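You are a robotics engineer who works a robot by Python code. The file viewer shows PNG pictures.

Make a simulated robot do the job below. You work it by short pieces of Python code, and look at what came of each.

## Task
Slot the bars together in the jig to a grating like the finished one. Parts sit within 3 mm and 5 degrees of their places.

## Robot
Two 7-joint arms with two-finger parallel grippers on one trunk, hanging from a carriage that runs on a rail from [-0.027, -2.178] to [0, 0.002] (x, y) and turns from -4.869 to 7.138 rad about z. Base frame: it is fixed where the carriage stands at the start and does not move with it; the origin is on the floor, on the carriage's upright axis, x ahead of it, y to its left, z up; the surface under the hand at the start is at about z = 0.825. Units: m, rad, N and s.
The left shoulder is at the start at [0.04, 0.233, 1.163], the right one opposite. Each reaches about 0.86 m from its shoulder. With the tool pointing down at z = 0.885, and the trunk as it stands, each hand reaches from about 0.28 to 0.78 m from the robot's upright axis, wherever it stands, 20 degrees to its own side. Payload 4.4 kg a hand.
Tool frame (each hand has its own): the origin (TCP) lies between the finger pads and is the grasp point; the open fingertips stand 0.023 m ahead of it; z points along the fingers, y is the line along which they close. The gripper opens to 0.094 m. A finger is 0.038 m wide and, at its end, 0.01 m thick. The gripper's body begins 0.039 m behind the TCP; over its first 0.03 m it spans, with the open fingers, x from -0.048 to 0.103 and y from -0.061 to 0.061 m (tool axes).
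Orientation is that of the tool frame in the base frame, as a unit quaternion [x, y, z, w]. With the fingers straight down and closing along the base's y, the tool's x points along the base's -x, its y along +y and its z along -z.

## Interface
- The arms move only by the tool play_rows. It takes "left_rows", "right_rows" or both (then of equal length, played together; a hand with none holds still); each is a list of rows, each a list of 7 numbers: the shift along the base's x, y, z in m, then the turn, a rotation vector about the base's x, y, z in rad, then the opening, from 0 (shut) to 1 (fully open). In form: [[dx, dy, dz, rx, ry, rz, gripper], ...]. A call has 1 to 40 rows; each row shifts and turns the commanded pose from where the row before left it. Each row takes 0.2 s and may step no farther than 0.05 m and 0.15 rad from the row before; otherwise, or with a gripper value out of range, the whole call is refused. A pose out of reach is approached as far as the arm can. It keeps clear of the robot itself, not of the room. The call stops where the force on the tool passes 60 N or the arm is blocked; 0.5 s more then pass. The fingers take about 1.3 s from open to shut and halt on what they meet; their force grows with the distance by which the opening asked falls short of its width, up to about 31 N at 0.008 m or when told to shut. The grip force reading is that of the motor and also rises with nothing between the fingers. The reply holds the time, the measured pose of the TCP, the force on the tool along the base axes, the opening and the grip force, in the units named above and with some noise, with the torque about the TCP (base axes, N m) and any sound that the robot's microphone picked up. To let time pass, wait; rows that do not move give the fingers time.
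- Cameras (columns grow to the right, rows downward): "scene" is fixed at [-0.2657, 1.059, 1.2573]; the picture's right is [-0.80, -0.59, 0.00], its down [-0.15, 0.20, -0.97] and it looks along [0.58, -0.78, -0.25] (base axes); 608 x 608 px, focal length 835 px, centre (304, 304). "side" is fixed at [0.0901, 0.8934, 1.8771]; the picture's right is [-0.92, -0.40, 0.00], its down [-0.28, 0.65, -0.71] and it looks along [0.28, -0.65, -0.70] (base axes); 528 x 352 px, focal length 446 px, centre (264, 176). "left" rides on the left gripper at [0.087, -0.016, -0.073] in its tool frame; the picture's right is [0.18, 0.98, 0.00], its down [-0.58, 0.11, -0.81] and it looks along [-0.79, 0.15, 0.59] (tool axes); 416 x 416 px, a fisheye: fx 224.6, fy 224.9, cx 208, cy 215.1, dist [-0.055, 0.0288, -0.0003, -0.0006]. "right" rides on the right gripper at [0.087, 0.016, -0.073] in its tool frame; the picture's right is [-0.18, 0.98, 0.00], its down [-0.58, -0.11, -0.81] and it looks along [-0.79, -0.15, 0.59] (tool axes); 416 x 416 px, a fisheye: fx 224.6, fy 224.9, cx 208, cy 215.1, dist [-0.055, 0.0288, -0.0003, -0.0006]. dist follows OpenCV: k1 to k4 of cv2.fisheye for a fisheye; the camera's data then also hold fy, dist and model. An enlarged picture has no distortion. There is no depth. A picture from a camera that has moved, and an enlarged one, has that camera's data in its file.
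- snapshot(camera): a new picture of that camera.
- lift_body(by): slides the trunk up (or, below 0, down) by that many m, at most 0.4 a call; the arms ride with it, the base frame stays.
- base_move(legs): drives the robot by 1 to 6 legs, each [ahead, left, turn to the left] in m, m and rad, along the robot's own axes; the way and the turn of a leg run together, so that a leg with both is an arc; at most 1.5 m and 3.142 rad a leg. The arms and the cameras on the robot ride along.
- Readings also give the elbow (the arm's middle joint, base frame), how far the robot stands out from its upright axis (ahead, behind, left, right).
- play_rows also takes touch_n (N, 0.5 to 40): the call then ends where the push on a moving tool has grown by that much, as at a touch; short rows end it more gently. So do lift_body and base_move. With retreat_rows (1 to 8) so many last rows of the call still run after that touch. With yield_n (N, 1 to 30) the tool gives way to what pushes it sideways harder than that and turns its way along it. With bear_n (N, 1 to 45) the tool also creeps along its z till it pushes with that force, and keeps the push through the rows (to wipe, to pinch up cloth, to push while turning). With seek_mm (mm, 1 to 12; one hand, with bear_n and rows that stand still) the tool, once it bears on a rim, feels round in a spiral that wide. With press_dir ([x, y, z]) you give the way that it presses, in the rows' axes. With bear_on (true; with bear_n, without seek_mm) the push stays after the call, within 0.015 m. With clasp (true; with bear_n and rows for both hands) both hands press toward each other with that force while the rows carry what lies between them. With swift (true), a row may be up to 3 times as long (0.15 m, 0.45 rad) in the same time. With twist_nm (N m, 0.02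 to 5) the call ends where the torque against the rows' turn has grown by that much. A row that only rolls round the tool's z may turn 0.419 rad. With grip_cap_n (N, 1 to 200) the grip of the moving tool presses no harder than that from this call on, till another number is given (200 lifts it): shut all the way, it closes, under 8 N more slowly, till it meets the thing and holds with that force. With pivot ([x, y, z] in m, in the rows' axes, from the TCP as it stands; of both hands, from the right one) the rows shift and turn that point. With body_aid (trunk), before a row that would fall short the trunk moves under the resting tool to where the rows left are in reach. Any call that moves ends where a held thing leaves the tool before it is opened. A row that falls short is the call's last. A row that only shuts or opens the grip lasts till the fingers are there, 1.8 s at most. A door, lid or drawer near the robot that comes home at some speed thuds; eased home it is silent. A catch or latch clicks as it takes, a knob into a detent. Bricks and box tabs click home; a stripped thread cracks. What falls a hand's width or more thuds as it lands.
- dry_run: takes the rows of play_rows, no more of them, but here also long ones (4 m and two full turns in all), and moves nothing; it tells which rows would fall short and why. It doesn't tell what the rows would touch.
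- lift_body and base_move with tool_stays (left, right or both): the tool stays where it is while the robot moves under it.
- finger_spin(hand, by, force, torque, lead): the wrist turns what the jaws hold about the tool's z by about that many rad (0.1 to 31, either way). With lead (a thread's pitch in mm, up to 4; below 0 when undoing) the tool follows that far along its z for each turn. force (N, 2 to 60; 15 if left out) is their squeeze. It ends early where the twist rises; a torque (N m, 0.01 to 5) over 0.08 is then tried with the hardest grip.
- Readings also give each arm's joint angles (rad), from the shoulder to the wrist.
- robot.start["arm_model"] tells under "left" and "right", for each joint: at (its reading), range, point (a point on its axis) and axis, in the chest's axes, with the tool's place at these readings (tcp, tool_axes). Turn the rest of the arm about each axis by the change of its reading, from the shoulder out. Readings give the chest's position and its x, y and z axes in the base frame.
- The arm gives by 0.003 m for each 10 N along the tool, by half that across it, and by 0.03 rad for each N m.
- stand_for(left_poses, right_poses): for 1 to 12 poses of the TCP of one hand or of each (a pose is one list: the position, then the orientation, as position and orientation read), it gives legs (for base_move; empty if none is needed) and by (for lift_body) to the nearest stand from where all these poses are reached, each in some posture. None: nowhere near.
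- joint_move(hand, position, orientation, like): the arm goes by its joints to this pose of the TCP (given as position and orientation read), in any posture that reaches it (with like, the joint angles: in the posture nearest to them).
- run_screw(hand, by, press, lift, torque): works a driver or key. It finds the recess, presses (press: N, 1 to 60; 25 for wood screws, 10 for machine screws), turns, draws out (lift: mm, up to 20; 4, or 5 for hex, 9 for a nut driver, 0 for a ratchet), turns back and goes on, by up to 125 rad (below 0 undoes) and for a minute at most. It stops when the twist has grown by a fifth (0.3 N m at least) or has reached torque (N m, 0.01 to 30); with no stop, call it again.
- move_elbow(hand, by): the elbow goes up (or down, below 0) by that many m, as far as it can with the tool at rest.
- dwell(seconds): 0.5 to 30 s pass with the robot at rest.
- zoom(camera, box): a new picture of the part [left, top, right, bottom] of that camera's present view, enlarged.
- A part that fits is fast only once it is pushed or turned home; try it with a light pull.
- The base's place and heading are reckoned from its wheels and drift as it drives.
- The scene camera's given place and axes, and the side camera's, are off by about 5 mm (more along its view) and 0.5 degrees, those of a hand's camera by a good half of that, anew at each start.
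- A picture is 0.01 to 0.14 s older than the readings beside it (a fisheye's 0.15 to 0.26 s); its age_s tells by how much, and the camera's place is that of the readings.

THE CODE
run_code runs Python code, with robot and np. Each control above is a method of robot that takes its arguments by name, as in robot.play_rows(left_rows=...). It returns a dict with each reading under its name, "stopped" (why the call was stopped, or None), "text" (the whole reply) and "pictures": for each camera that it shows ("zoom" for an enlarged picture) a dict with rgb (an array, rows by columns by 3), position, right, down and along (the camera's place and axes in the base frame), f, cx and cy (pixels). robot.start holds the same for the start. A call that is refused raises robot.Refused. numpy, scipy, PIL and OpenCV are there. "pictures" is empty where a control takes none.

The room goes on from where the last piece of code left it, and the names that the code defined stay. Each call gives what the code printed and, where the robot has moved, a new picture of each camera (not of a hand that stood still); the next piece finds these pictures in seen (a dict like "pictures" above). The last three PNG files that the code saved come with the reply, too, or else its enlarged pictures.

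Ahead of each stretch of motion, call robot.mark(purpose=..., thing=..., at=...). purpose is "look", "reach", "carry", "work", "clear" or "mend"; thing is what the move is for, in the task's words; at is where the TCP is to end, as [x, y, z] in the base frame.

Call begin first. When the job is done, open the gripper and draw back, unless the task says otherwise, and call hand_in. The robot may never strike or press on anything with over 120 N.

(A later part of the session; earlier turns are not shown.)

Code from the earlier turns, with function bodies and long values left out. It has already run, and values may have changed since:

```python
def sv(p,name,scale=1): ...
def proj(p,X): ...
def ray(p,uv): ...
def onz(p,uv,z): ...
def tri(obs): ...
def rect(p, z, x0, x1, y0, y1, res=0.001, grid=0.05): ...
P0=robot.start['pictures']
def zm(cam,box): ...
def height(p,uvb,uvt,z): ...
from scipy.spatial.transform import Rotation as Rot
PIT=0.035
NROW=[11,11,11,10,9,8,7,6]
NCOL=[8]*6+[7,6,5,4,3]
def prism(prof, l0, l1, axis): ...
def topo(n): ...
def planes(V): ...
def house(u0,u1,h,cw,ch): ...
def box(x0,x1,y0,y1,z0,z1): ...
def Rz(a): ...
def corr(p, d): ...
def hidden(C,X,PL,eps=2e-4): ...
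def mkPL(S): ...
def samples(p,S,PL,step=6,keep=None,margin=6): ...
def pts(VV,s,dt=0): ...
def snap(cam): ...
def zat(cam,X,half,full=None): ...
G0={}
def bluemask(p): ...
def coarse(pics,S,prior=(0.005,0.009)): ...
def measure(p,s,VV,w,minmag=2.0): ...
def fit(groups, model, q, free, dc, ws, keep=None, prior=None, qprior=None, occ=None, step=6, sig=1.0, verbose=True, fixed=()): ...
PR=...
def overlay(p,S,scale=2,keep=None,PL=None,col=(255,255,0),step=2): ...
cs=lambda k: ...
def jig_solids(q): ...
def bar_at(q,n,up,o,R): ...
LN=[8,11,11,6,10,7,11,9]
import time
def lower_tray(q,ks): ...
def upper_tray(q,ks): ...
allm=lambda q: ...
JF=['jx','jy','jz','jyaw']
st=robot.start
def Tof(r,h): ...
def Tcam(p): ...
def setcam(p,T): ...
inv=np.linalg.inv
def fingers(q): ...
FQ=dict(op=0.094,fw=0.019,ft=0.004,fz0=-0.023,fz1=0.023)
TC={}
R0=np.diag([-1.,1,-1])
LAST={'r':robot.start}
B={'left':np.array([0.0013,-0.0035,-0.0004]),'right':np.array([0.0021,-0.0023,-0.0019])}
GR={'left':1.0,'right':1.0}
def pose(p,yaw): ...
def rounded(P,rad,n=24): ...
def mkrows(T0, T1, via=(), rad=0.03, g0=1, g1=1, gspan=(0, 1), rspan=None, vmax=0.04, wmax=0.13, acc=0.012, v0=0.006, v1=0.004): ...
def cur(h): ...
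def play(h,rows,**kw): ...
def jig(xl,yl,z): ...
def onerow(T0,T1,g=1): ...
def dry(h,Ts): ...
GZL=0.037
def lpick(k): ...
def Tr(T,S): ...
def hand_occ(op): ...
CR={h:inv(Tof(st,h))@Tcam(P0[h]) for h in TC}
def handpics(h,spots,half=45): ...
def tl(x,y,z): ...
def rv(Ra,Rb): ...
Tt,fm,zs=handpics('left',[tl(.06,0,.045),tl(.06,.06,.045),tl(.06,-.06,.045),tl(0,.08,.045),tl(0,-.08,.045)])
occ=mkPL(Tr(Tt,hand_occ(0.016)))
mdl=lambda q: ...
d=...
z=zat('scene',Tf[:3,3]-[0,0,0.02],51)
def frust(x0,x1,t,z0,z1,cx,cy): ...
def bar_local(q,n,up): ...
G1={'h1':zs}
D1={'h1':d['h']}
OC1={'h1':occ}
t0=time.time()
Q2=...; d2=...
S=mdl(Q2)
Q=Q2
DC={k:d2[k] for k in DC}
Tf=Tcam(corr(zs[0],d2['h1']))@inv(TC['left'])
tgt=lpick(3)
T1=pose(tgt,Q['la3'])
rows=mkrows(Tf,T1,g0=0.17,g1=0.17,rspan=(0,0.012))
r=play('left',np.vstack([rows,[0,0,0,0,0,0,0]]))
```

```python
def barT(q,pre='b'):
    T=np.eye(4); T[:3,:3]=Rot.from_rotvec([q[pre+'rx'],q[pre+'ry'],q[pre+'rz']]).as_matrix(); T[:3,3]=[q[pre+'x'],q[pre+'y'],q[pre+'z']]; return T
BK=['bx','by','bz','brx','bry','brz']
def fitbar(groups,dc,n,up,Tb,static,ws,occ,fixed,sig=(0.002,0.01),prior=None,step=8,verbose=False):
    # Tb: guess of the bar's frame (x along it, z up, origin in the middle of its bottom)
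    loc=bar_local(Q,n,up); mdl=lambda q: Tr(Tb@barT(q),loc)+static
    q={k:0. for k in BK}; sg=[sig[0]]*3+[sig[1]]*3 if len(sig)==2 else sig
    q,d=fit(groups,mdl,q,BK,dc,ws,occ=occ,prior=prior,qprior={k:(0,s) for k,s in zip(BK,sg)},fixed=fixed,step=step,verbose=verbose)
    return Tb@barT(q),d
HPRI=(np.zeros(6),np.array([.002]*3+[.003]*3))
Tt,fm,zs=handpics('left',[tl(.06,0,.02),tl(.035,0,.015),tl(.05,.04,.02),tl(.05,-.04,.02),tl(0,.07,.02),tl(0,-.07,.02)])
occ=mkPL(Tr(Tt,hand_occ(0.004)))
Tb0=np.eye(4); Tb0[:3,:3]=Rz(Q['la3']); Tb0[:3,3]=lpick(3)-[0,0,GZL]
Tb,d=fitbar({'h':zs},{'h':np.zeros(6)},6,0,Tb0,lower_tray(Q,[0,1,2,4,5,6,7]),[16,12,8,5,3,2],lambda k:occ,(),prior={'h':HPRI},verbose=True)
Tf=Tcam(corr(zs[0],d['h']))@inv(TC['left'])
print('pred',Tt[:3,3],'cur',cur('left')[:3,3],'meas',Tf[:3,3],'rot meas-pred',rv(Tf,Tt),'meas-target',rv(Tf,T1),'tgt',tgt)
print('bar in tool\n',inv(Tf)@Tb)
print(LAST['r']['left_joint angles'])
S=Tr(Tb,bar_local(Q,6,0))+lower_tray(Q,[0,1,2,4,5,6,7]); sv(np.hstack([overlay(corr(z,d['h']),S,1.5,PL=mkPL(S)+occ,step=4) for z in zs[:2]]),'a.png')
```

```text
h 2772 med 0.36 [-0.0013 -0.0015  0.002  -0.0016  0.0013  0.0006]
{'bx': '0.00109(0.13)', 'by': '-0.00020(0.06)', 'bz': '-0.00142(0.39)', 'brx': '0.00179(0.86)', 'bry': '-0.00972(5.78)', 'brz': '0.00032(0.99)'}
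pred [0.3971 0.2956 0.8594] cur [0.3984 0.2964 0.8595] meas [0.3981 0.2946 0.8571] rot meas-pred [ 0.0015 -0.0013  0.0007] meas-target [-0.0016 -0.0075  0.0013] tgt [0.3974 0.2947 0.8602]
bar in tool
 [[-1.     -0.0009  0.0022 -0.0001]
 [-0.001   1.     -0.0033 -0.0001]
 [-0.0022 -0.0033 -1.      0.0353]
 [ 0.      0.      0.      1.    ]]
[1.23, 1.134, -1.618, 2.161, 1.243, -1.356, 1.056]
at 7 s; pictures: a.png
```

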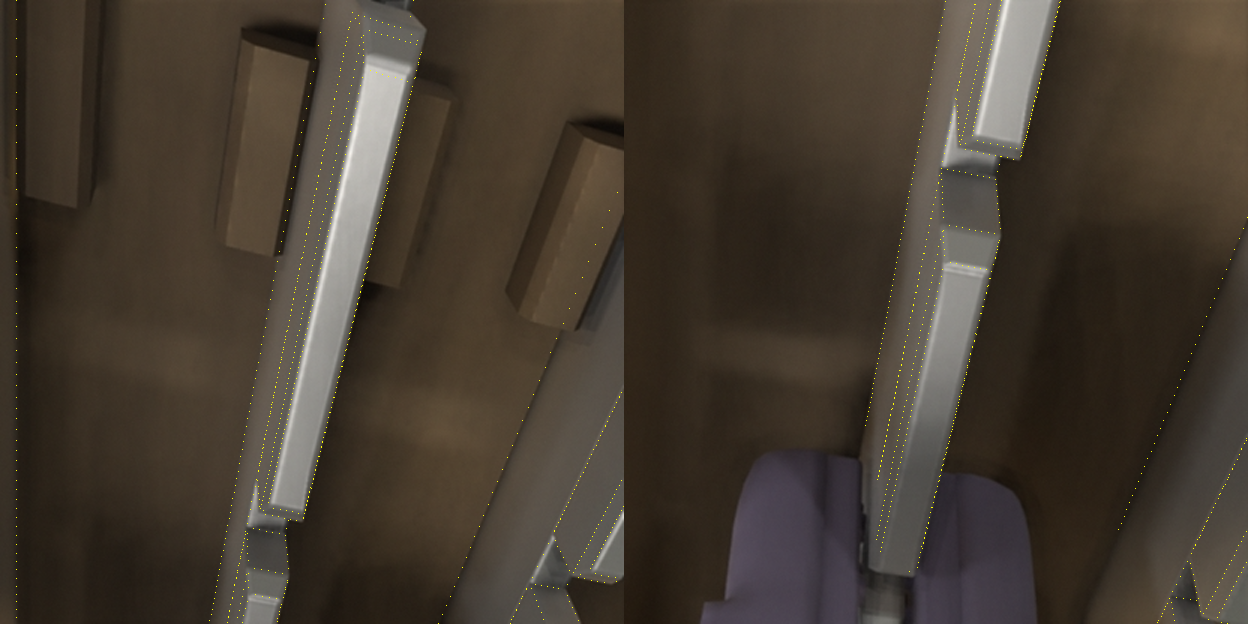

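```python
TC['left'][:3,3]-=[0.0013,-0.0002,-0.0015]
B['left']=np.array([0.0013,-0.0035,-0.0004])
def cur(h):
    T=Tcam(snap(h))@inv(CR[h]); T[:3,3]+=B[h]; return T
LOG=[]; CMD={}
def play(h,rows,**kw):
    rows=np.asarray(rows,float); T0=cur(h); r=robot.play_rows(**{h+'_rows':rows.tolist()},**kw); LAST['r']=r; GR[h]=float(rows[-1,6])
    Tc=T0.copy()
    for a in rows: Tc[:3,3]+=a[:3]; Tc[:3,:3]=Rot.from_rotvec(a[3:6]).as_matrix()@Tc[:3,:3]
    T=cur(h); LOG.append((h,T0,Tc,T,r['t'],r[h+'_joint angles'],r[h+'_position']))
    print('t %.1f n%d'%(r['t'],len(rows)),'stop:',r['stopped'],'pos',T[:3,3],'err mm',np.round((T[:3,3]-Tc[:3,3])*1e3,1),'mrad',np.round(rv(T,Tc)*1e3,1),'F',r.get(h+'_mean force',r[h+'_force']),'M',r[h+'_moment'],'op',r[h+'_opening'],'gf',r[h+'_finger_force'],[ (k,r[k]) for k in r if 'sound' in k or 'hear' in k])
    return r
def still(n,g): return np.array([[0,0,0,0,0,0,g]]*n,float)
def rowT(i,z):
    T=np.eye(4); T[:3,:3]=Rz(Q['jyaw']-np.pi/2); T[:3,3]=jig(i*Q['p'],-(NROW[i]-1)*Q['p']/2,z); return T
T0=cur('left'); print(T0)
HB=inv(T0)@Tb0; HB[1,3]=0; print(HB)
Tplace=rowT(7,0)@inv(HB); T1=rowT(7,0.017)@inv(HB)
robot.mark(purpose='carry',thing='lower bar with 6 slots',at=[float(a) for a in Tplace[:3,3]-B['left']])
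zc=0.925
rows=mkrows(T0,T1,via=[np.r_[T0[:2,3],zc],np.r_[T1[:2,3],zc]],rad=[(0.028,0.06),(0.06,0.03)],g0=0,g1=0,rspan=(0.045,0.03))
r=play('left',np.vstack([rows,still(2,0)])); print(r['left_joint angles'],r['left_position'])
```

```text
[[-0.9999  0.0101  0.0061  0.3967]
 [ 0.01    0.9999 -0.003   0.2944]
 [-0.0062 -0.003  -1.      0.8589]
 [ 0.      0.      0.      1.    ]]
[[-1.     -0.0005 -0.0062 -0.0005]
 [-0.0005  1.     -0.003   0.    ]
 [ 0.0062 -0.003  -1.      0.0357]
 [ 0.      0.      0.      1.    ]]
t 11.2 n21 stop: None pos [ 0.5577 -0.0145  0.8827] err mm [ 0.7 -2.2  1.7] mrad [-1.7 -5.  -3.7] F [0.04, 0.33, -1.87] M [-0.02, -0.02, 0.01] op 0.0038 gf 31.2 []
[1.386, 0.204, -1.628, 1.375, 1.408, -1.435, -0.396] [0.5552, -0.0099, 0.8834]
at 11 s; pictures: scene, left, side
```

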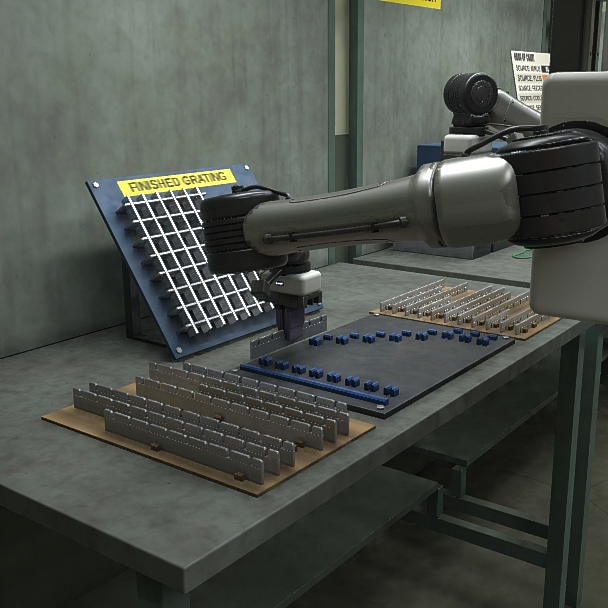

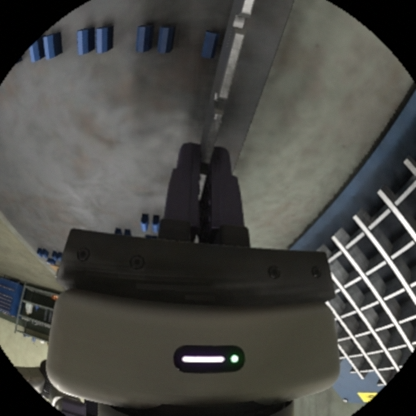

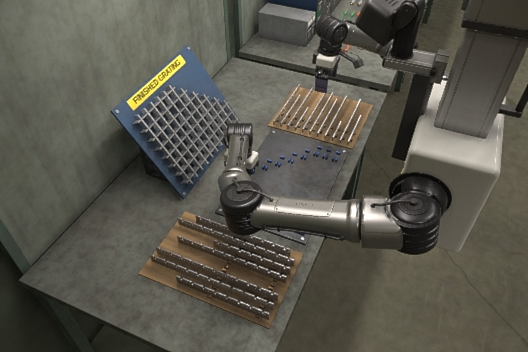

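```python
JS=jig_solids(Q)
def look_held(h,n,up,HB,static,hspots,show=True,ws=(10,7,5,3,2,2),cams=('scene','side')):
    Tt,fm,zs=handpics(h,hspots); Tb0=Tt@HB; L=n*0.017
    occ=mkPL(Tr(Tt,hand_occ(0.004)+[box(-.05,.05,-.05,.05,-.25,-.06),box(.04,.11,-.04,.04,-.11,-.055)]))
    occh=mkPL(Tr(Tt,hand_occ(0.004)))
    G={'h':zs}; dc={'h':np.zeros(6)}
    for c in cams:
        f=corr(snap(c),DC[c]); G[c]=[zat(c,(Tb0@[s*(L-0.04),0,0.01,1])[:3],51 if c=='scene' else 30,f) for s in (-1,1)]; dc[c]=DC[c]
    Tb,d=fitbar(G,dc,n,up,Tb0,static,list(ws),lambda k:occh if k=='h' else occ,cams,prior={'h':(np.zeros(6),np.array([.001]*3+[.002]*3))},verbose=True)
    Tf=Tcam(corr(zs[0],d['h']))@inv(TC[h])
    print('hand meas-pred mm',np.round((Tf-Tt)[:3,3]*1e3,2),'mrad',np.round(rv(Tf,Tt)*1e3,1)); H=inv(Tf)@Tb; print('bar in tool',np.round(H[:3,3]*1e3,2),np.round(rv(H,R0)*1e3,1))
    if show:
        S=Tr(Tb,bar_local(Q,n,up))+static; PL=mkPL(S)
        ims=[overlay(corr(z,d[cams[0]]),S,1,PL=PL+occ,step=4) for z in G[cams[0]]]+[overlay(corr(zs[0],d['h']),S,608/416,PL=PL+occh,step=4)]
        sv(np.hstack([i[:608] for i in ims]),'a.png')
    return Tb,Tf,Tt
def rel(Tb,Tg,n):
    E=inv(Tg)@Tb; L=n*0.017; a=(E@[-L,0,0,1])[:3]; b=(E@[L,0,0,1])[:3]
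    print('bar vs place (along, across, up) mm: mid',np.round(E[:3,3]*1e3,2),'ends',np.round((a+[L,0,0])*1e3,2),np.round((b-[L,0,0])*1e3,2),'mrad',np.round(Rot.from_matrix(E[:3,:3]).as_rotvec()*1e3,1))
HB=HB@np.diag([1,1,1,1.])
Tb,Tf,Tt=look_held('left',6,0,HB,JS,[tl(.065,0,.04),tl(.04,0,.02),tl(.068,-.04,.045),tl(.068,-.1,.045),tl(-.07,-.05,.045)])
rel(Tb,rowT(7,0),6)
```

```text
h 1171 med 0.26 [ 0.0007 -0.0013 -0.0009 -0.0029  0.0004 -0.0019]
scene 1471 med 0.13 [ 0.0003 -0.0026  0.0024  0.0023 -0.0024  0.0078]
side 239 med 0.35 [ 0.     -0.0039  0.0011 -0.0011  0.0007  0.0009]
{'bx': '-0.00144(0.05)', 'by': '0.00044(0.03)', 'bz': '-0.00105(0.02)', 'brx': '-0.00483(0.85)', 'bry': '0.00104(0.34)', 'brz': '0.00472(0.41)'}
hand meas-pred mm [ 0.49  1.4  -0.28] mrad [-3.   0.8  1.4]
bar in tool [-0.32  0.   36.46] [ 1.  10.2 -2.8]
bar vs place (along, across, up) mm: mid [ 0.84  1.36 17.62] ends [ 0.84  1.26 17.56] [ 0.84  1.47 17.68] mrad [ 0.2 -0.6  1. ]
at 11 s; pictures: a.png
```

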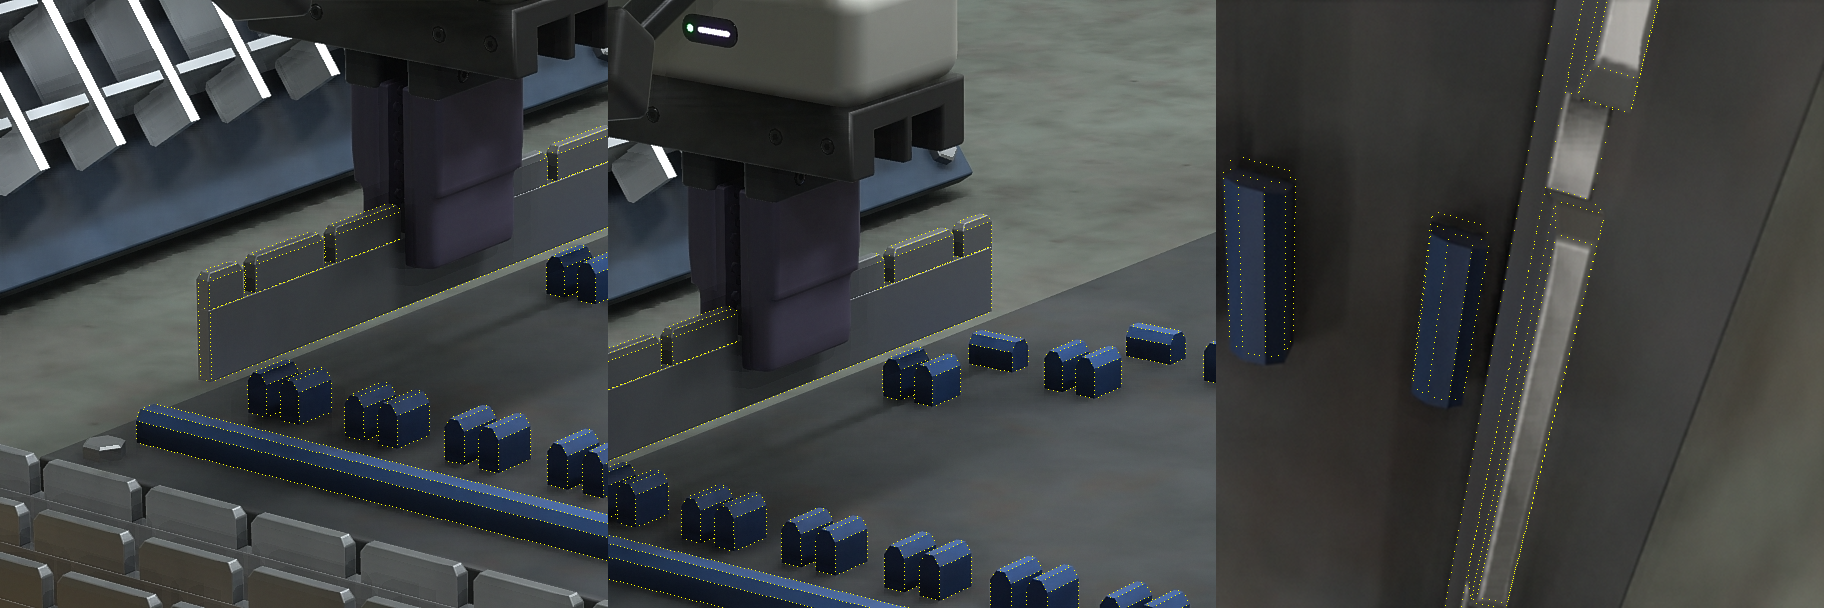

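```python
Tt,fm,zs=handpics('left',[tl(.065,0,.04),tl(.04,0,.02),tl(.068,-.04,.045),tl(.068,-.1,.045),tl(-.07,-.05,.045)])
occh=mkPL(Tr(Tt,hand_occ(0.004)))+mkPL(Tr(Tt@HB,[box(-.105,.105,-.004,.004,-.002,.032)]))
for ws in ([24,16,10,6,4,2],):
    _,d=fit({'h':zs},lambda q:JS,Q,[],{'h':np.zeros(6)},ws,occ=lambda k:occh,prior={'h':HPRI},step=4)
    Tf=Tcam(corr(zs[0],d['h']))@inv(TC['left']); print('hand meas-pred mm',np.round((Tf-Tt)[:3,3]*1e3,2),'mrad',np.round(rv(Tf,Tt)*1e3,1))
sv(np.hstack([overlay(corr(zs[i],d['h']),JS,1.2,PL=mkPL(JS)+occh,step=3) for i in (2,3,4)]),'a.png')
```

```text
h 1655 med 0.15 [ 0.0008 -0.0015 -0.0012  0.0006 -0.0008 -0.0005]
{}
hand meas-pred mm [ 0.37  1.98 -0.53] mrad [ 0.5  0.9 -0.4]
at 11 s; pictures: a.png
```

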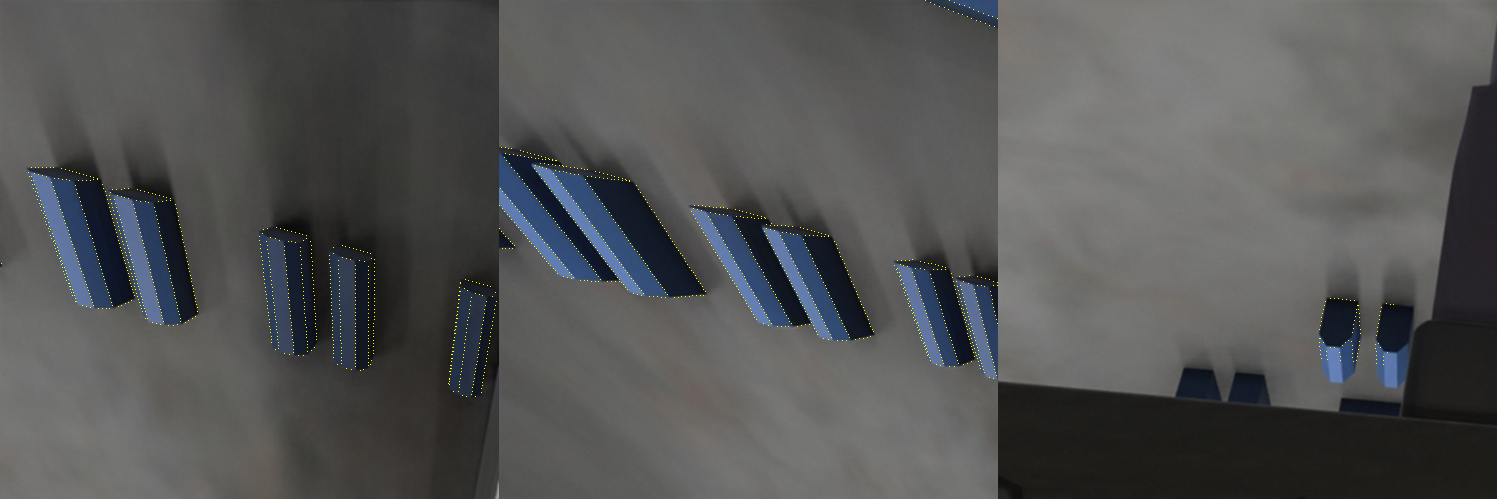

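```python
Cx=np.eye(4); Cx[:3,3]=[0.00118,-0.0008,0]
CR['left']=inv(Cx)@CR['left']; B['left']=B['left']+[0.00118,0.0008,-0.0004]
HB=inv(Cx)@HB; HB[:3,3]=[-0.0003,0,0.0362]
Tb,Tf,Tt=look_held('left',6,0,HB,JS,[tl(.065,0,.04),tl(.04,0,.02),tl(.068,-.04,.045),tl(.068,-.1,.045),tl(-.07,-.05,.045)],ws=(12,8,5,3,2,2))
rel(Tb,rowT(7,0),6)
```

```text
h 1279 med 0.22 [ 0.     -0.0001 -0.      0.0001 -0.0002 -0.0005]
scene 1492 med 0.13 [ 0.0003 -0.0026  0.0024  0.0023 -0.0024  0.0078]
side 231 med 0.36 [ 0.     -0.0039  0.0011 -0.0011  0.0007  0.0009]
{'bx': '0.00042(0.04)', 'by': '-0.00003(0.03)', 'bz': '-0.00008(0.02)', 'brx': '-0.00456(0.81)', 'bry': '0.00035(0.33)', 'brz': '0.00307(0.39)'}
hand meas-pred mm [ 0.    0.06 -0.04] mrad [0.  0.6 0.1]
bar in tool [-0.78 -0.01 36.24] [ 1.   6.5 -2.4]
bar vs place (along, across, up) mm: mid [ 0.54  1.26 17.66] ends [ 0.54  1.33 17.53] [ 0.54  1.19 17.79] mrad [ 0.5 -1.3 -0.7]
at 11 s; pictures: a.png
```

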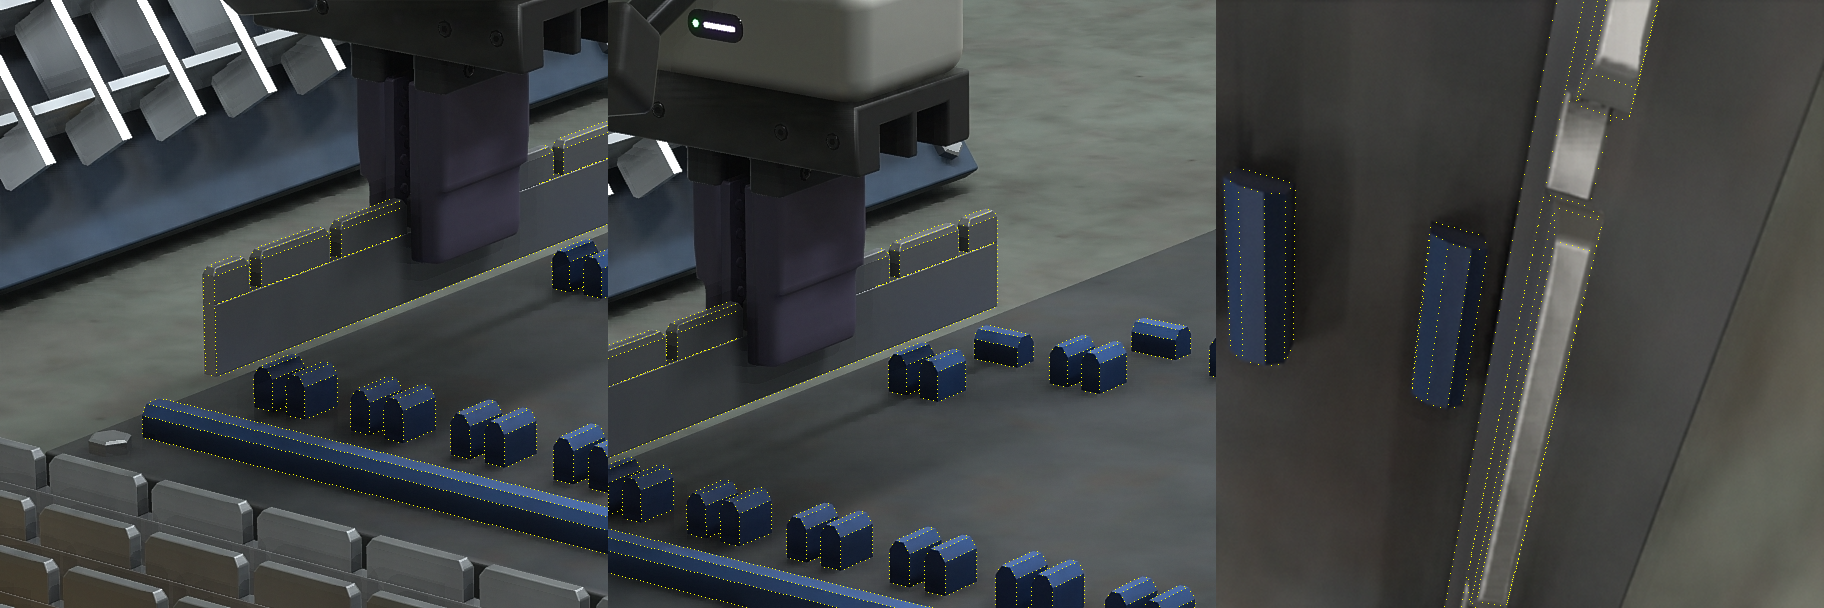

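```python
def lower_rows(Tb,Tg,Tf,over=0.0005,first=0.003,stepz=0.005,g=0):
    # bar from Tb to Tg: the sideways error goes in the first row
    T1=Tg@inv(Tb)@Tf; d=T1[:3,3]-Tf[:3,3]; w=rv(T1,Tf); dz=-d[2]+over
    n=max(1,int(np.ceil((dz-first)/stepz)))
    return np.array([[d[0],d[1],-first,*w,g]]+[[0,0,-(dz-first)/n,0,0,0,g]]*n)
rows=lower_rows(Tb,rowT(7,0),Tf); print(rows)
r=play('left',np.vstack([rows,still(2,0)]),touch_n=10)
HB=inv(Tf)@Tb; rel(cur('left')@HB,rowT(7,0),6)
```

```text
[[-0.0012  0.0005 -0.003   0.0013  0.0005  0.0007  0.    ]
 [ 0.      0.     -0.0038  0.      0.      0.      0.    ]
 [ 0.      0.     -0.0038  0.      0.      0.      0.    ]
 [ 0.      0.     -0.0038  0.      0.      0.      0.    ]
 [ 0.      0.     -0.0038  0.      0.      0.      0.    ]]
t 12.8 n7 stop: None pos [ 0.5581 -0.0121  0.8635] err mm [ 1.2 -0.1 -0.6] mrad [ 3.6  9.2 -0.9] F [-2.01, -1.69, -0.41] M [-0.09, 0.03, 0.02] op 0.0038 gf 30.9 []
bar vs place (along, across, up) mm: mid [-0.02  0.88 -1.07] ends [-0.02  0.99 -0.72] [-0.02  0.78 -1.43] mrad [-8.7  3.5 -1. ]
at 13 s; pictures: scene, left, side
```

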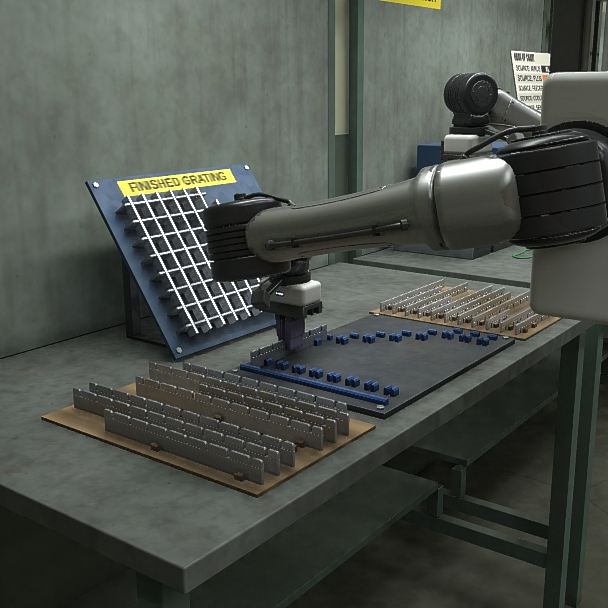

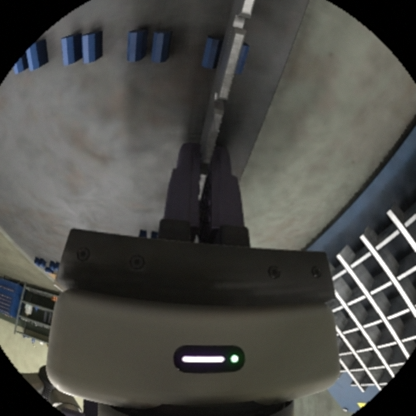

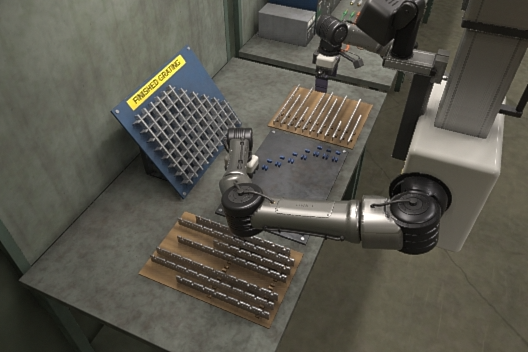

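```python
OP=0.17
def reach_rows(T0,T1,zc,g=OP,up=0.02,dn=0.025):
    return mkrows(T0,T1,via=[np.r_[T0[:2,3],zc],np.r_[T1[:2,3],zc]],rad=[(zc-T0[2,3]-up,0.06),(0.06,zc-T1[2,3]-dn)],g0=g,g1=g,rspan=(up+0.012,dn+0.015))
def mk(purpose,thing,h,T): robot.mark(purpose=purpose,thing=thing,at=[float(a) for a in T[:3,3]-B[h]])
def release_and_reach(h,T1,old,new,zc=0.92,up=0.02,dn=0.025):
    T0=cur(h); mk('clear',old,h,T0); play(h,still(1,OP))
    mk('reach',new,h,T1); return play(h,np.vstack([reach_rows(cur(h),T1,zc,up=up,dn=dn),still(1,OP)]))
k=5; T1=pose(lpick(k),Q[f'la{k}'])
r=release_and_reach('left',T1,'lower bar with 6 slots','lower bar with 7 slots')
def check_rows(rows_,cams=('scene','side'),show=True):
    # fits each placed lower bar in the fixed cameras
    G={}
    for c in cams:
        f=corr(snap(c),DC[c]); G[c]=[]
        for i in rows_[-1:]:
            for s in (-1,1): G[c].append(zat(c,(rowT(i,0)@[s*(NROW[i]*0.017-0.04),0,0.015,1])[:3],51 if c=='scene' else 30,f))
    i=rows_[-1]; static=JS+sum([Tr(PLACED.get(('r',j),rowT(j,0)),bar_local(Q,NROW[j],0)) for j in rows_[:-1]],[])
    Tb,_=fitbar(G,{c:DC[c] for c in cams},NROW[i],0,rowT(i,0),static,[6,4,3,2],None,cams,sig=(0.001,0.01))
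    rel(Tb,rowT(i,0),NROW[i]); PLACED[('r',i)]=Tb
    if show:
        S=static+Tr(Tb,bar_local(Q,NROW[i],0)); sv(np.hstack([overlay(corr(z,DC['scene']),S,1,step=4) for z in G['scene']]),'a.png')
PLACED={}
check_rows([7])
```

```text
t 13.8 n1 stop: None pos [ 0.5599 -0.0104  0.8627] err mm [ 1.8  1.7 -0.8] mrad [ 0.1 -2.5 -1. ] F [-1.1, -0.68, -0.24] M [0.01, 0.01, -0.02] op 0.0156 gf 0.1 []
t 17.8 n19 stop: None pos [0.4105 0.2358 0.8605] err mm [-3.2 -0.7  0.3] mrad [8.1 3.7 3.7] F [-0.4, -0.2, 0.3] M [0.01, 0.0, 0.01] op 0.0156 gf 0.1 []
bar vs place (along, across, up) mm: mid [-0.37  0.41 -0.32] ends [-0.37  0.41 -0.5 ] [-0.37  0.4  -0.13] mrad [ 1.2 -1.8 -0. ]
at 18 s; pictures: scene, left, side, a.png
```

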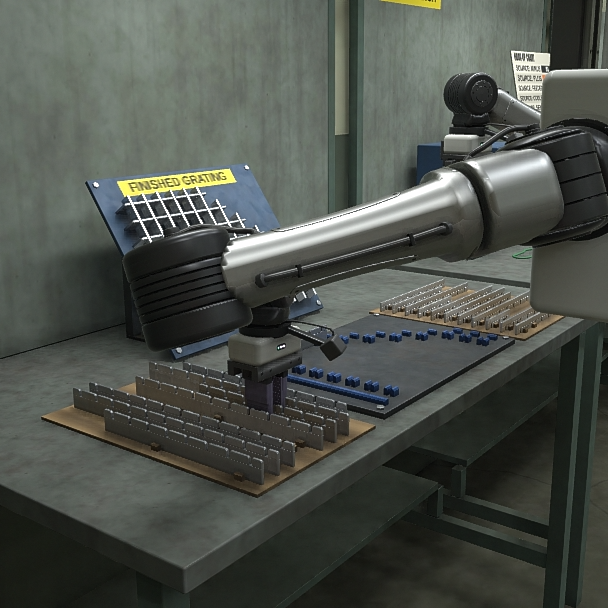

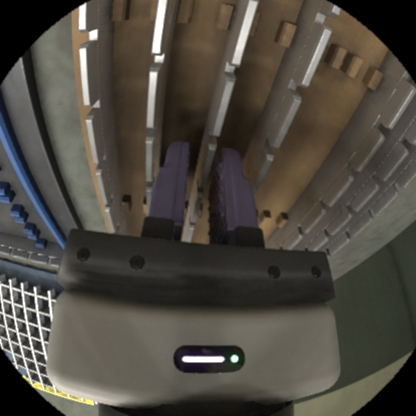

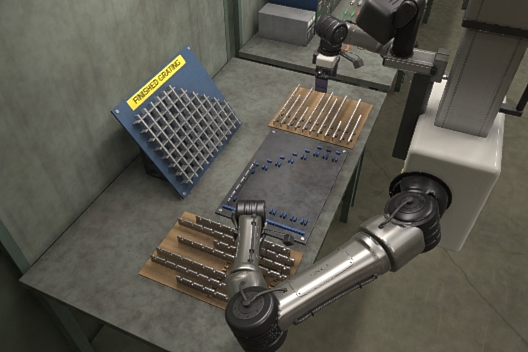

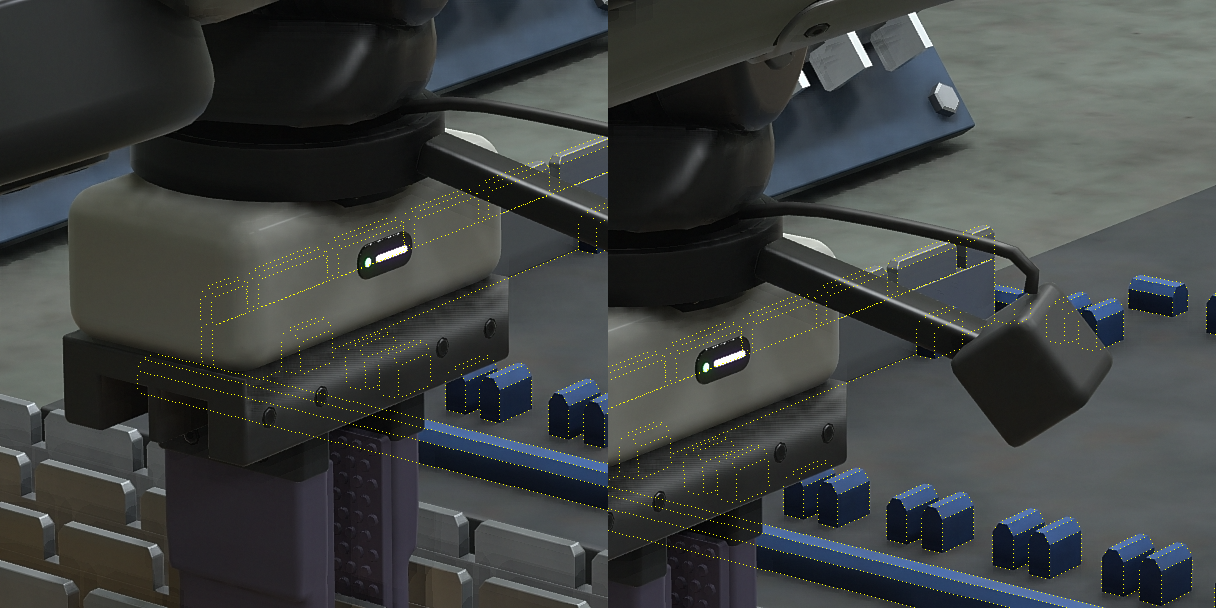

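```python
for l in LOG: print(l[4],l[5],np.array(l[6])+B['left'],l[3][:3,3],np.round(rv(l[3],pose([0,0,0],Q['jyaw']-np.pi/2*round(-rv(l[3],pose([0,0,0],0))[2]/(np.pi/2))))*1e3,1))
Tt,fm,zs=handpics('left',[tl(.06,0,.02),tl(.035,0,.015),tl(.05,.04,.02),tl(.05,-.04,.02),tl(0,.07,.02),tl(0,-.07,.02)])
occ=mkPL(Tr(Tt,hand_occ(0.016)))
SLs=lower_tray(Q,[0,1,2,4,5,6,7])
_,d=fit({'h':zs},lambda q:SLs,Q,[],{'h':np.zeros(6)},[16,12,8,5,3,2],occ=lambda k:occ,prior={'h':HPRI})
Tf=Tcam(corr(zs[0],d['h']))@inv(TC['left']); print('hand meas-pred mm',np.round((Tf-Tt)[:3,3]*1e3,2),'mrad',np.round(rv(Tf,Tt)*1e3,1),Tf[:3,3],lpick(5))
sv(np.hstack([overlay(corr(z,d['h']),SLs,1,PL=mkPL(SLs)+occ,step=4) for z in zs[:3]]),'a.png')
```

```text
11.2 [1.386, 0.204, -1.628, 1.375, 1.408, -1.435, -0.396] [ 0.5577 -0.0126  0.8826] [ 0.5577 -0.0145  0.8827] [-7.8 -2.  -3.2]
12.8 [1.36, 0.197, -1.639, 1.353, 1.395, -1.421, -0.408] [ 0.5584 -0.0126  0.8642] [ 0.5581 -0.0121  0.8635] [-2.9  7.8 -3.4]
13.8 [1.36, 0.197, -1.639, 1.351, 1.395, -1.419, -0.408] [ 0.5588 -0.0117  0.8641] [ 0.5599 -0.0104  0.8627] [-2.8  5.3 -4.4]
17.8 [1.237, 0.965, -1.609, 2.133, 1.237, -1.422, 1.192] [0.4106 0.2352 0.8606] [0.4105 0.2358 0.8605] [8.1 3.7 4. ]
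h 2842 med 0.51 [-0.0006  0.0004 -0.0018 -0.002   0.0016  0.0008]
{}
hand meas-pred mm [-0.97 -0.64  1.56] mrad [ 1.9 -1.7  0.8] [0.4096 0.2352 0.8621] [0.4137 0.2365 0.8602]
at 18 s; pictures: a.png
```

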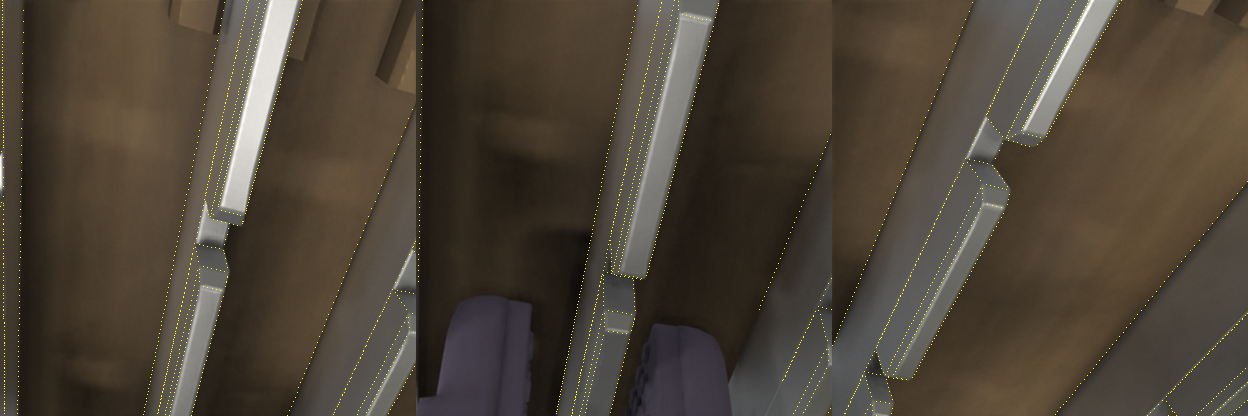

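```python
C=pose([0.3978,0.2939,0.8598],Q['jyaw']); C[:3,:3]=Rot.from_rotvec([0.0013,-0.0036,-0.0012]).as_matrix()@C[:3,:3]
for l in LOG:
    C[:3,3]+=l[2][:3,3]-l[1][:3,3]; C[:3,:3]=l[2][:3,:3]@l[1][:3,:3].T@C[:3,:3]
    print(C[:3,3],'meas-cmd',np.round((l[3]-C)[:3,3]*1e3,1),np.round(rv(l[3],C)*1e3,1))
CMD={'left':C}
def play(h,rows,**kw):
    rows=np.asarray(rows,float); r=robot.play_rows(**{h+'_rows':rows.tolist()},**kw); LAST['r']=r; GR[h]=float(rows[-1,6])
    Tc=CMD[h].copy()
    for a in rows: Tc[:3,3]+=a[:3]; Tc[:3,:3]=Rot.from_rotvec(a[3:6]).as_matrix()@Tc[:3,:3]
    T=cur(h); CMD[h]=Tc if not r['stopped'] else T.copy(); LOG.append((h,None,Tc,T,r['t'],r[h+'_joint angles'],r[h+'_position']))
    print('t %.1f n%d'%(r['t'],len(rows)),'stop:',r['stopped'],'pos',T[:3,3],'err cam',np.round((T[:3,3]-Tc[:3,3])*1e3,1),'tcp',np.round((r[h+'_position']+B[h]-Tc[:3,3])*1e3,1),'mrad',np.round(rv(T,Tc)*1e3,1),'F',r.get(h+'_mean force',r[h+'_force']),'M',r[h+'_moment'],'op',r[h+'_opening'],'gf',r[h+'_finger_force'],[ (k,r[k]) for k in r if 'sound' in k or 'hear' in k])
    return r
def trayT(k):
    T=np.eye(4); T[:3,:3]=Rz(Q[f'la{k}']); T[:3,3]=lpick(k)-[0,0,GZL]; return T
def carry_rows(T0,T1,zc,up=0.032,dn=0.025):
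    return mkrows(T0,T1,via=[np.r_[T0[:2,3],zc],np.r_[T1[:2,3],zc]],rad=[(zc-T0[2,3]-up,0.06),(0.06,zc-T1[2,3]-dn)],g0=0,g1=0,rspan=(up+0.015,dn+0.015))
k=5;i=6; T1=pose(lpick(k),Q[f'la{k}'])
a=onerow(CMD['left'],T1,0.1); a[1]=0.0012; a[2]=0; a[3:6]=list(0.7*rv(T1,Tf)); print(np.array(a))
r=play('left',[a,[0,0,0,0,0,0,0]])
LSP=[tl(.06,0,.02),tl(.035,0,.015),tl(.05,.04,.02),tl(.05,-.04,.02),tl(0,.07,.02),tl(0,-.07,.02)]
def grip_pose(h,Tb0,n,up,static,spots):
    # the hand's true pose at the grip, from the bars round it
    Tt,fm,zs=handpics(h,spots); occ=mkPL(Tr(Tt,hand_occ(0.004)))
    Tb,d=fitbar({'h':zs},{'h':np.zeros(6)},n,up,Tb0,static,[24,16,12,8,5,3,2],lambda k:occ,(),sig=(0.0003,0.001,0.00005,0.01,0.0003,0.004),prior={'h':HPRI},step=6)
    Tf=Tcam(corr(zs[0],d['h']))@inv(TC[h]); H=inv(Tf)@Tb
    print('hand meas-pred',np.round((Tf-Tt)[:3,3]*1e3,1),np.round(rv(Tf,Tt)*1e3,1),'meas-cmd',np.round((Tf-CMD[h])[:3,3]*1e3,1),np.round(rv(Tf,CMD[h])*1e3,1),'bar in tool',np.round(H[:3,3]*1e3,2),np.round(rv(H,R0)*1e3,1))
    return Tf,H
LEFT=[0,1,2,4,6,7]
Tf,HB=grip_pose('left',trayT(k),LN[k],0,lower_tray(Q,LEFT),LSP)
```

```text
[ 0.5581 -0.0128  0.8819] meas-cmd [-0.4 -1.7  0.8] [-4.2 -0.7 -1.6]
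[ 0.5569 -0.0123  0.8637] meas-cmd [ 1.2  0.2 -0.2] [-0.6  8.6 -2.4]
[ 0.5569 -0.0123  0.8637] meas-cmd [ 3.   1.9 -1. ] [-0.5  6.1 -3.4]
[0.4107 0.2346 0.8612] meas-cmd [-0.2  1.3 -0.7] [2.  3.2 0.4]
[ 0.003   0.0012  0.     -0.007  -0.0014 -0.0032  0.1   ]
t 18.9 n2 stop: None pos [0.4133 0.2362 0.8612] err cam [-0.4  0.4 -0.1] tcp [ 1.8  0.7 -1. ] mrad [-5.1  4.1  1.9] F [0.0, 0.9, 0.9] M [0.03, -0.03, 0.0] op 0.0037 gf 31.3 []
hand meas-pred [-0.2  0.4 -1. ] [ 4.  -0.9  1.4] meas-cmd [-0.7  0.8 -1.1] [-1.1  3.2  3.3] bar in tool [-0.79 -0.06 36.94] [-6.6 -2.4 -0.2]
at 19 s; pictures: scene, left, side, 186_zoom.png, 187_zoom.png, 188_zoom.png
```

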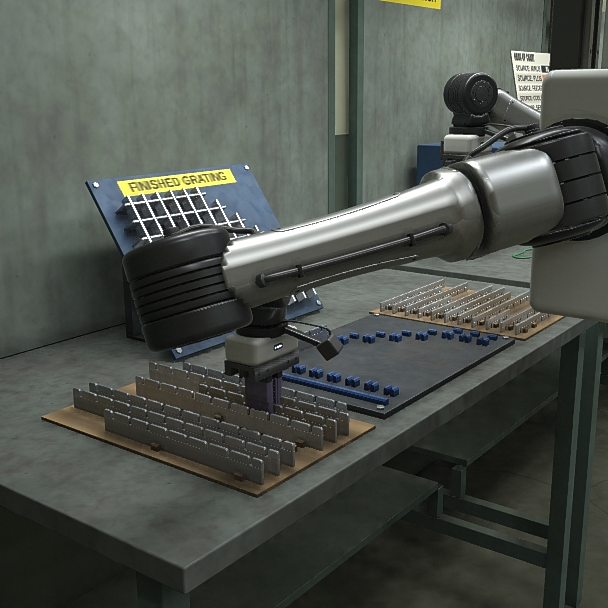

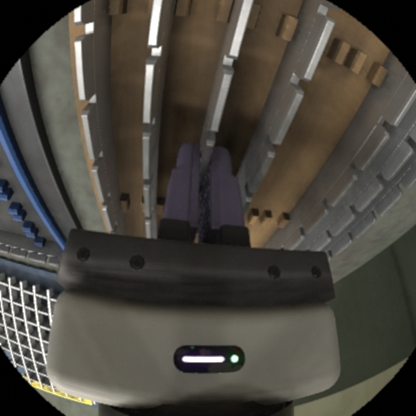

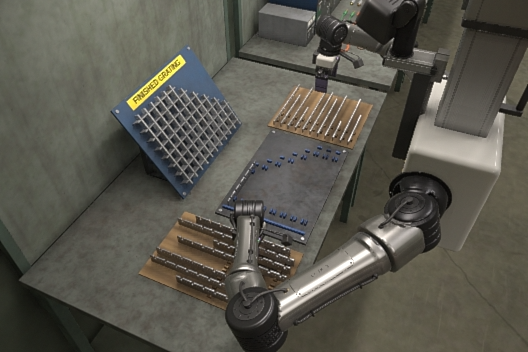

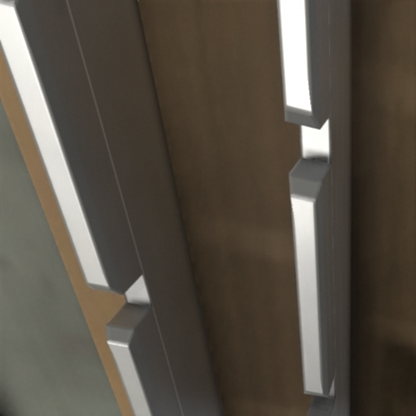

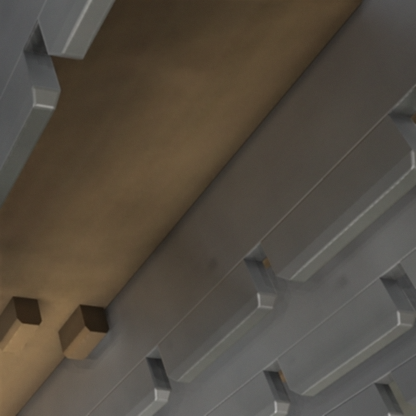

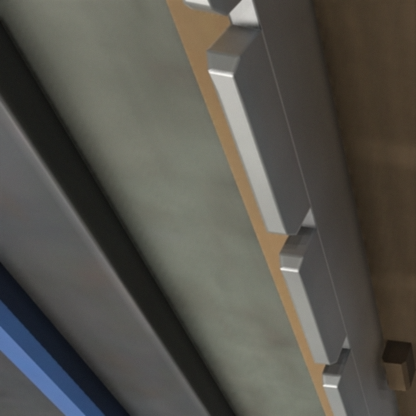

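```python
def canon(H,roll=0.0,yaw=-0.0015):
    w=rv(H,R0); o=np.eye(4); o[:3,:3]=Rot.from_rotvec([roll,w[1],yaw]).as_matrix()@R0; o[:3,3]=[H[0,3],0,H[2,3]]; return o
def placed_solids():
    S=[]
    for (kind,i),T in PLACED.items(): S+=Tr(T,bar_local(Q,NROW[i] if kind=='r' else NCOL[i],kind=='c'))
    return S
def look_held(h,n,up,HB,static,hspots,show=True,cams=('scene','side'),w0=(24,16,10,6,4,2)):
    Tt,fm,zs=handpics(h,hspots); L=n*0.017; Hh=0.02 if up else 0.03
    occh=mkPL(Tr(Tt,hand_occ(0.004))); ob=mkPL(Tr(Tt@HB,[box(-L-.003,L+.003,-.004,.004,-.002,Hh+.002)]))
    _,d=fit({'h':zs},lambda q:static,Q,[],{'h':np.zeros(6)},list(w0),occ=lambda k:occh+ob,prior={'h':HPRI},step=6,verbose=False)
    Tf=Tcam(corr(zs[0],d['h']))@inv(TC[h]); Tb0=Tf@HB
    occ=mkPL(Tr(Tf,hand_occ(0.004)+[box(-.05,.05,-.05,.05,-.25,-.06),box(.04,.11,-.04,.04,-.11,-.055)])); occh=mkPL(Tr(Tf,hand_occ(0.004)))
    G={'h':zs}; dc={'h':d['h']}
    for c in cams:
        f=corr(snap(c),DC[c]); G[c]=[zat(c,(Tb0@[s*max(L-0.04,0.02),0,0.01,1])[:3],51 if c=='scene' else 30,f) for s in (-1,1)]; dc[c]=DC[c]
    Tb,d=fitbar(G,dc,n,up,Tb0,static,[6,4,3,2,2],lambda k:occh if k=='h' else occ,cams,prior={'h':HPRI},sig=(0.001,0.005))
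    Tf=Tcam(corr(zs[0],d['h']))@inv(TC[h]); H=inv(Tf)@Tb
    print('hand meas-pred',np.round((Tf-Tt)[:3,3]*1e3,1),np.round(rv(Tf,Tt)*1e3,1),'meas-cmd',np.round((Tf-CMD[h])[:3,3]*1e3,1),np.round(rv(Tf,CMD[h])*1e3,1),'bar in tool',np.round(H[:3,3]*1e3,2),np.round(rv(H,R0)*1e3,1))
    if show:
        S=Tr(Tb,bar_local(Q,n,up))+static; PL=mkPL(S)
        ims=[overlay(corr(z,d[cams[0]]),S,1,PL=PL+occ,step=4)[100:516] if cams[0]=='scene' else overlay(corr(z,d[cams[0]]),S,416/352,PL=PL+occ,step=4)[:416] for z in G[cams[0]]]+[overlay(corr(zs[0],d['h']),S,1,PL=PL+occh,step=4)]
        sv(np.hstack(ims),'a.png')
    return Tb,Tf
def row_spots(i):
    # guides that the hand camera sees, and the bar by the fingers
    n=NROW[i]; sp=[tl(.065,0,.04),tl(.04,0,.02)]
    if n<=8: sp+=[jig((i-1)*PIT,-0.017,0.008),jig((i-3)*PIT,-0.017,0.008)]
    sp+=[tl(.04,.045,.03),tl(-.01,.07,.03),tl(.05,.09,.03)] if i<7 else []
    sp+=[jig(max(i-2,0)*PIT,-(NROW[max(i-2,0)]-1.5)*PIT,0.008)]
    return sp
PIT=0.034
HB=canon(HB); T1=rowT(i,0.017)@inv(HB)
mk('carry','lower bar with 7 slots','left',rowT(i,0)@inv(HB))
r=play('left',np.vstack([carry_rows(CMD['left'],T1,0.925),still(2,0)]))
Tb,Tf=look_held('left',NROW[i],0,HB,JS+placed_solids(),row_spots(i)); rel(Tb,rowT(i,0),NROW[i])
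```

```text
t 23.2 n21 stop: None pos [ 0.5224 -0.028   0.8816] err cam [-0.3  0.9 -0.7] tcp [ 0.3 -0.4 -0.6] mrad [1.4 2.3 0.5] F [0.34, -0.03, -2.11] M [-0.01, 0.0, 0.03] op 0.0038 gf 31.3 []
hand meas-pred [1.2 0.  0.2] [ 2.6 -1.9  1.2] meas-cmd [ 0.9  0.9 -0.5] [4.  0.4 1.8] bar in tool [-1.23 -0.1  37.46] [-0.3 -6.2 -2. ]
bar vs place (along, across, up) mm: mid [-0.6   0.76 16.  ] ends [-0.6   0.48 16.02] [-0.6   1.04 15.98] mrad [-0.2  0.2  2.3]
at 23 s; pictures: scene, left, side, a.png
```

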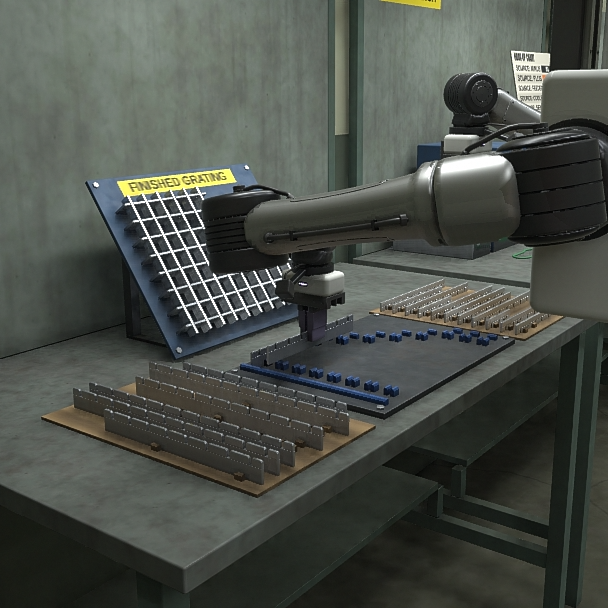

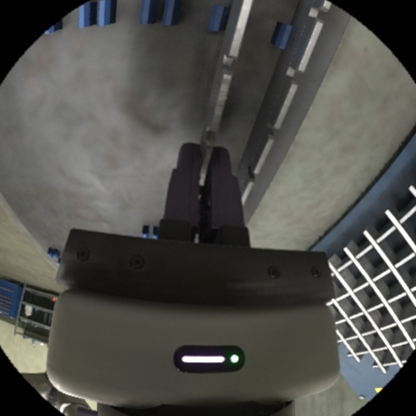

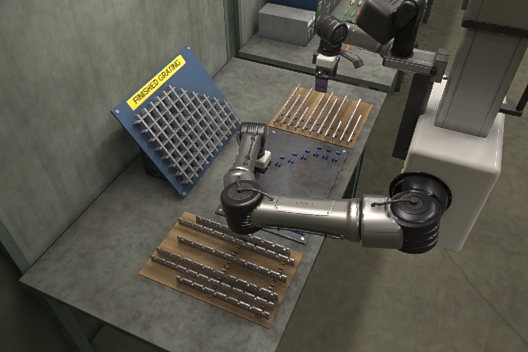

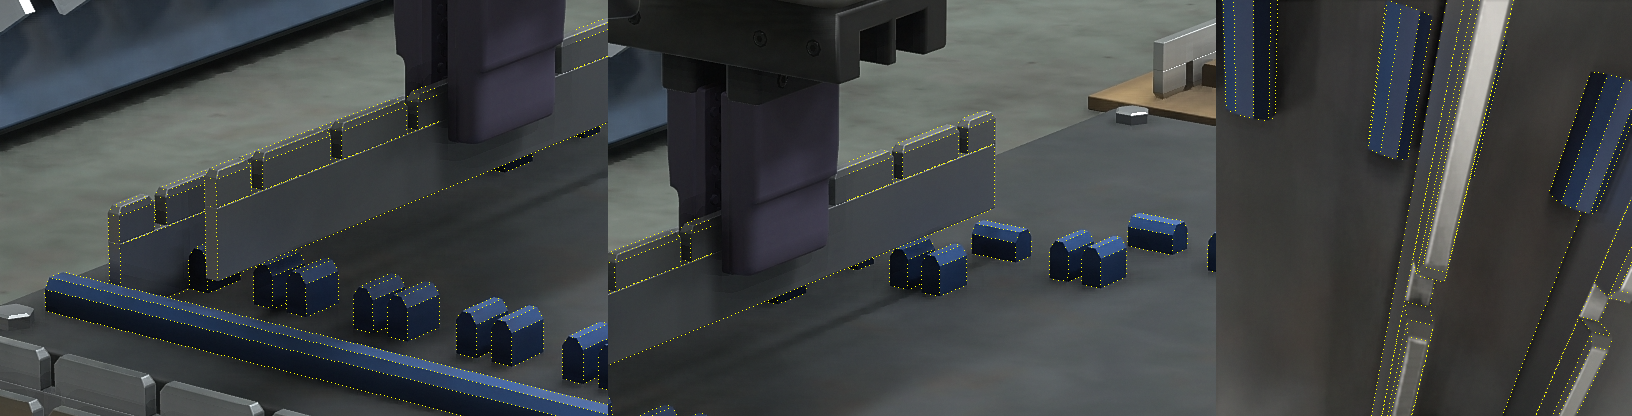

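```python
HB=inv(Tf)@Tb
rows=lower_rows(Tb,rowT(i,0),Tf,over=0.0002)
r=play('left',np.vstack([rows,still(2,0)]),touch_n=10)
Tb,Tf=look_held('left',NROW[i],0,HB,JS+placed_solids(),row_spots(i)); rel(Tb,rowT(i,0),NROW[i])
```

```text
t 24.6 n6 stop: None pos [ 0.5234 -0.028   0.8654] err cam [ 1.5  1.5 -0.7] tcp [ 0.1  0.6 -1.7] mrad [-1.4  0.8  1.4] F [0.75, -1.25, -0.83] M [0.03, -0.02, -0.03] op 0.0038 gf 31.4 []
hand meas-pred [-0.9 -0.3 -0.3] [ 1.2 -1.2  1.3] meas-cmd [ 0.5  1.2 -0.9] [-0.2 -0.4  2.7] bar in tool [-0.81 -0.08 36.95] [-3.5 -1.2 -2.3]
bar vs place (along, across, up) mm: mid [-0.55 -0.29 -0.15] ends [-0.55 -0.43 -0.06] [-0.55 -0.15 -0.24] mrad [4.  0.8 1.2]
at 25 s; pictures: scene, left, side, a.png
```

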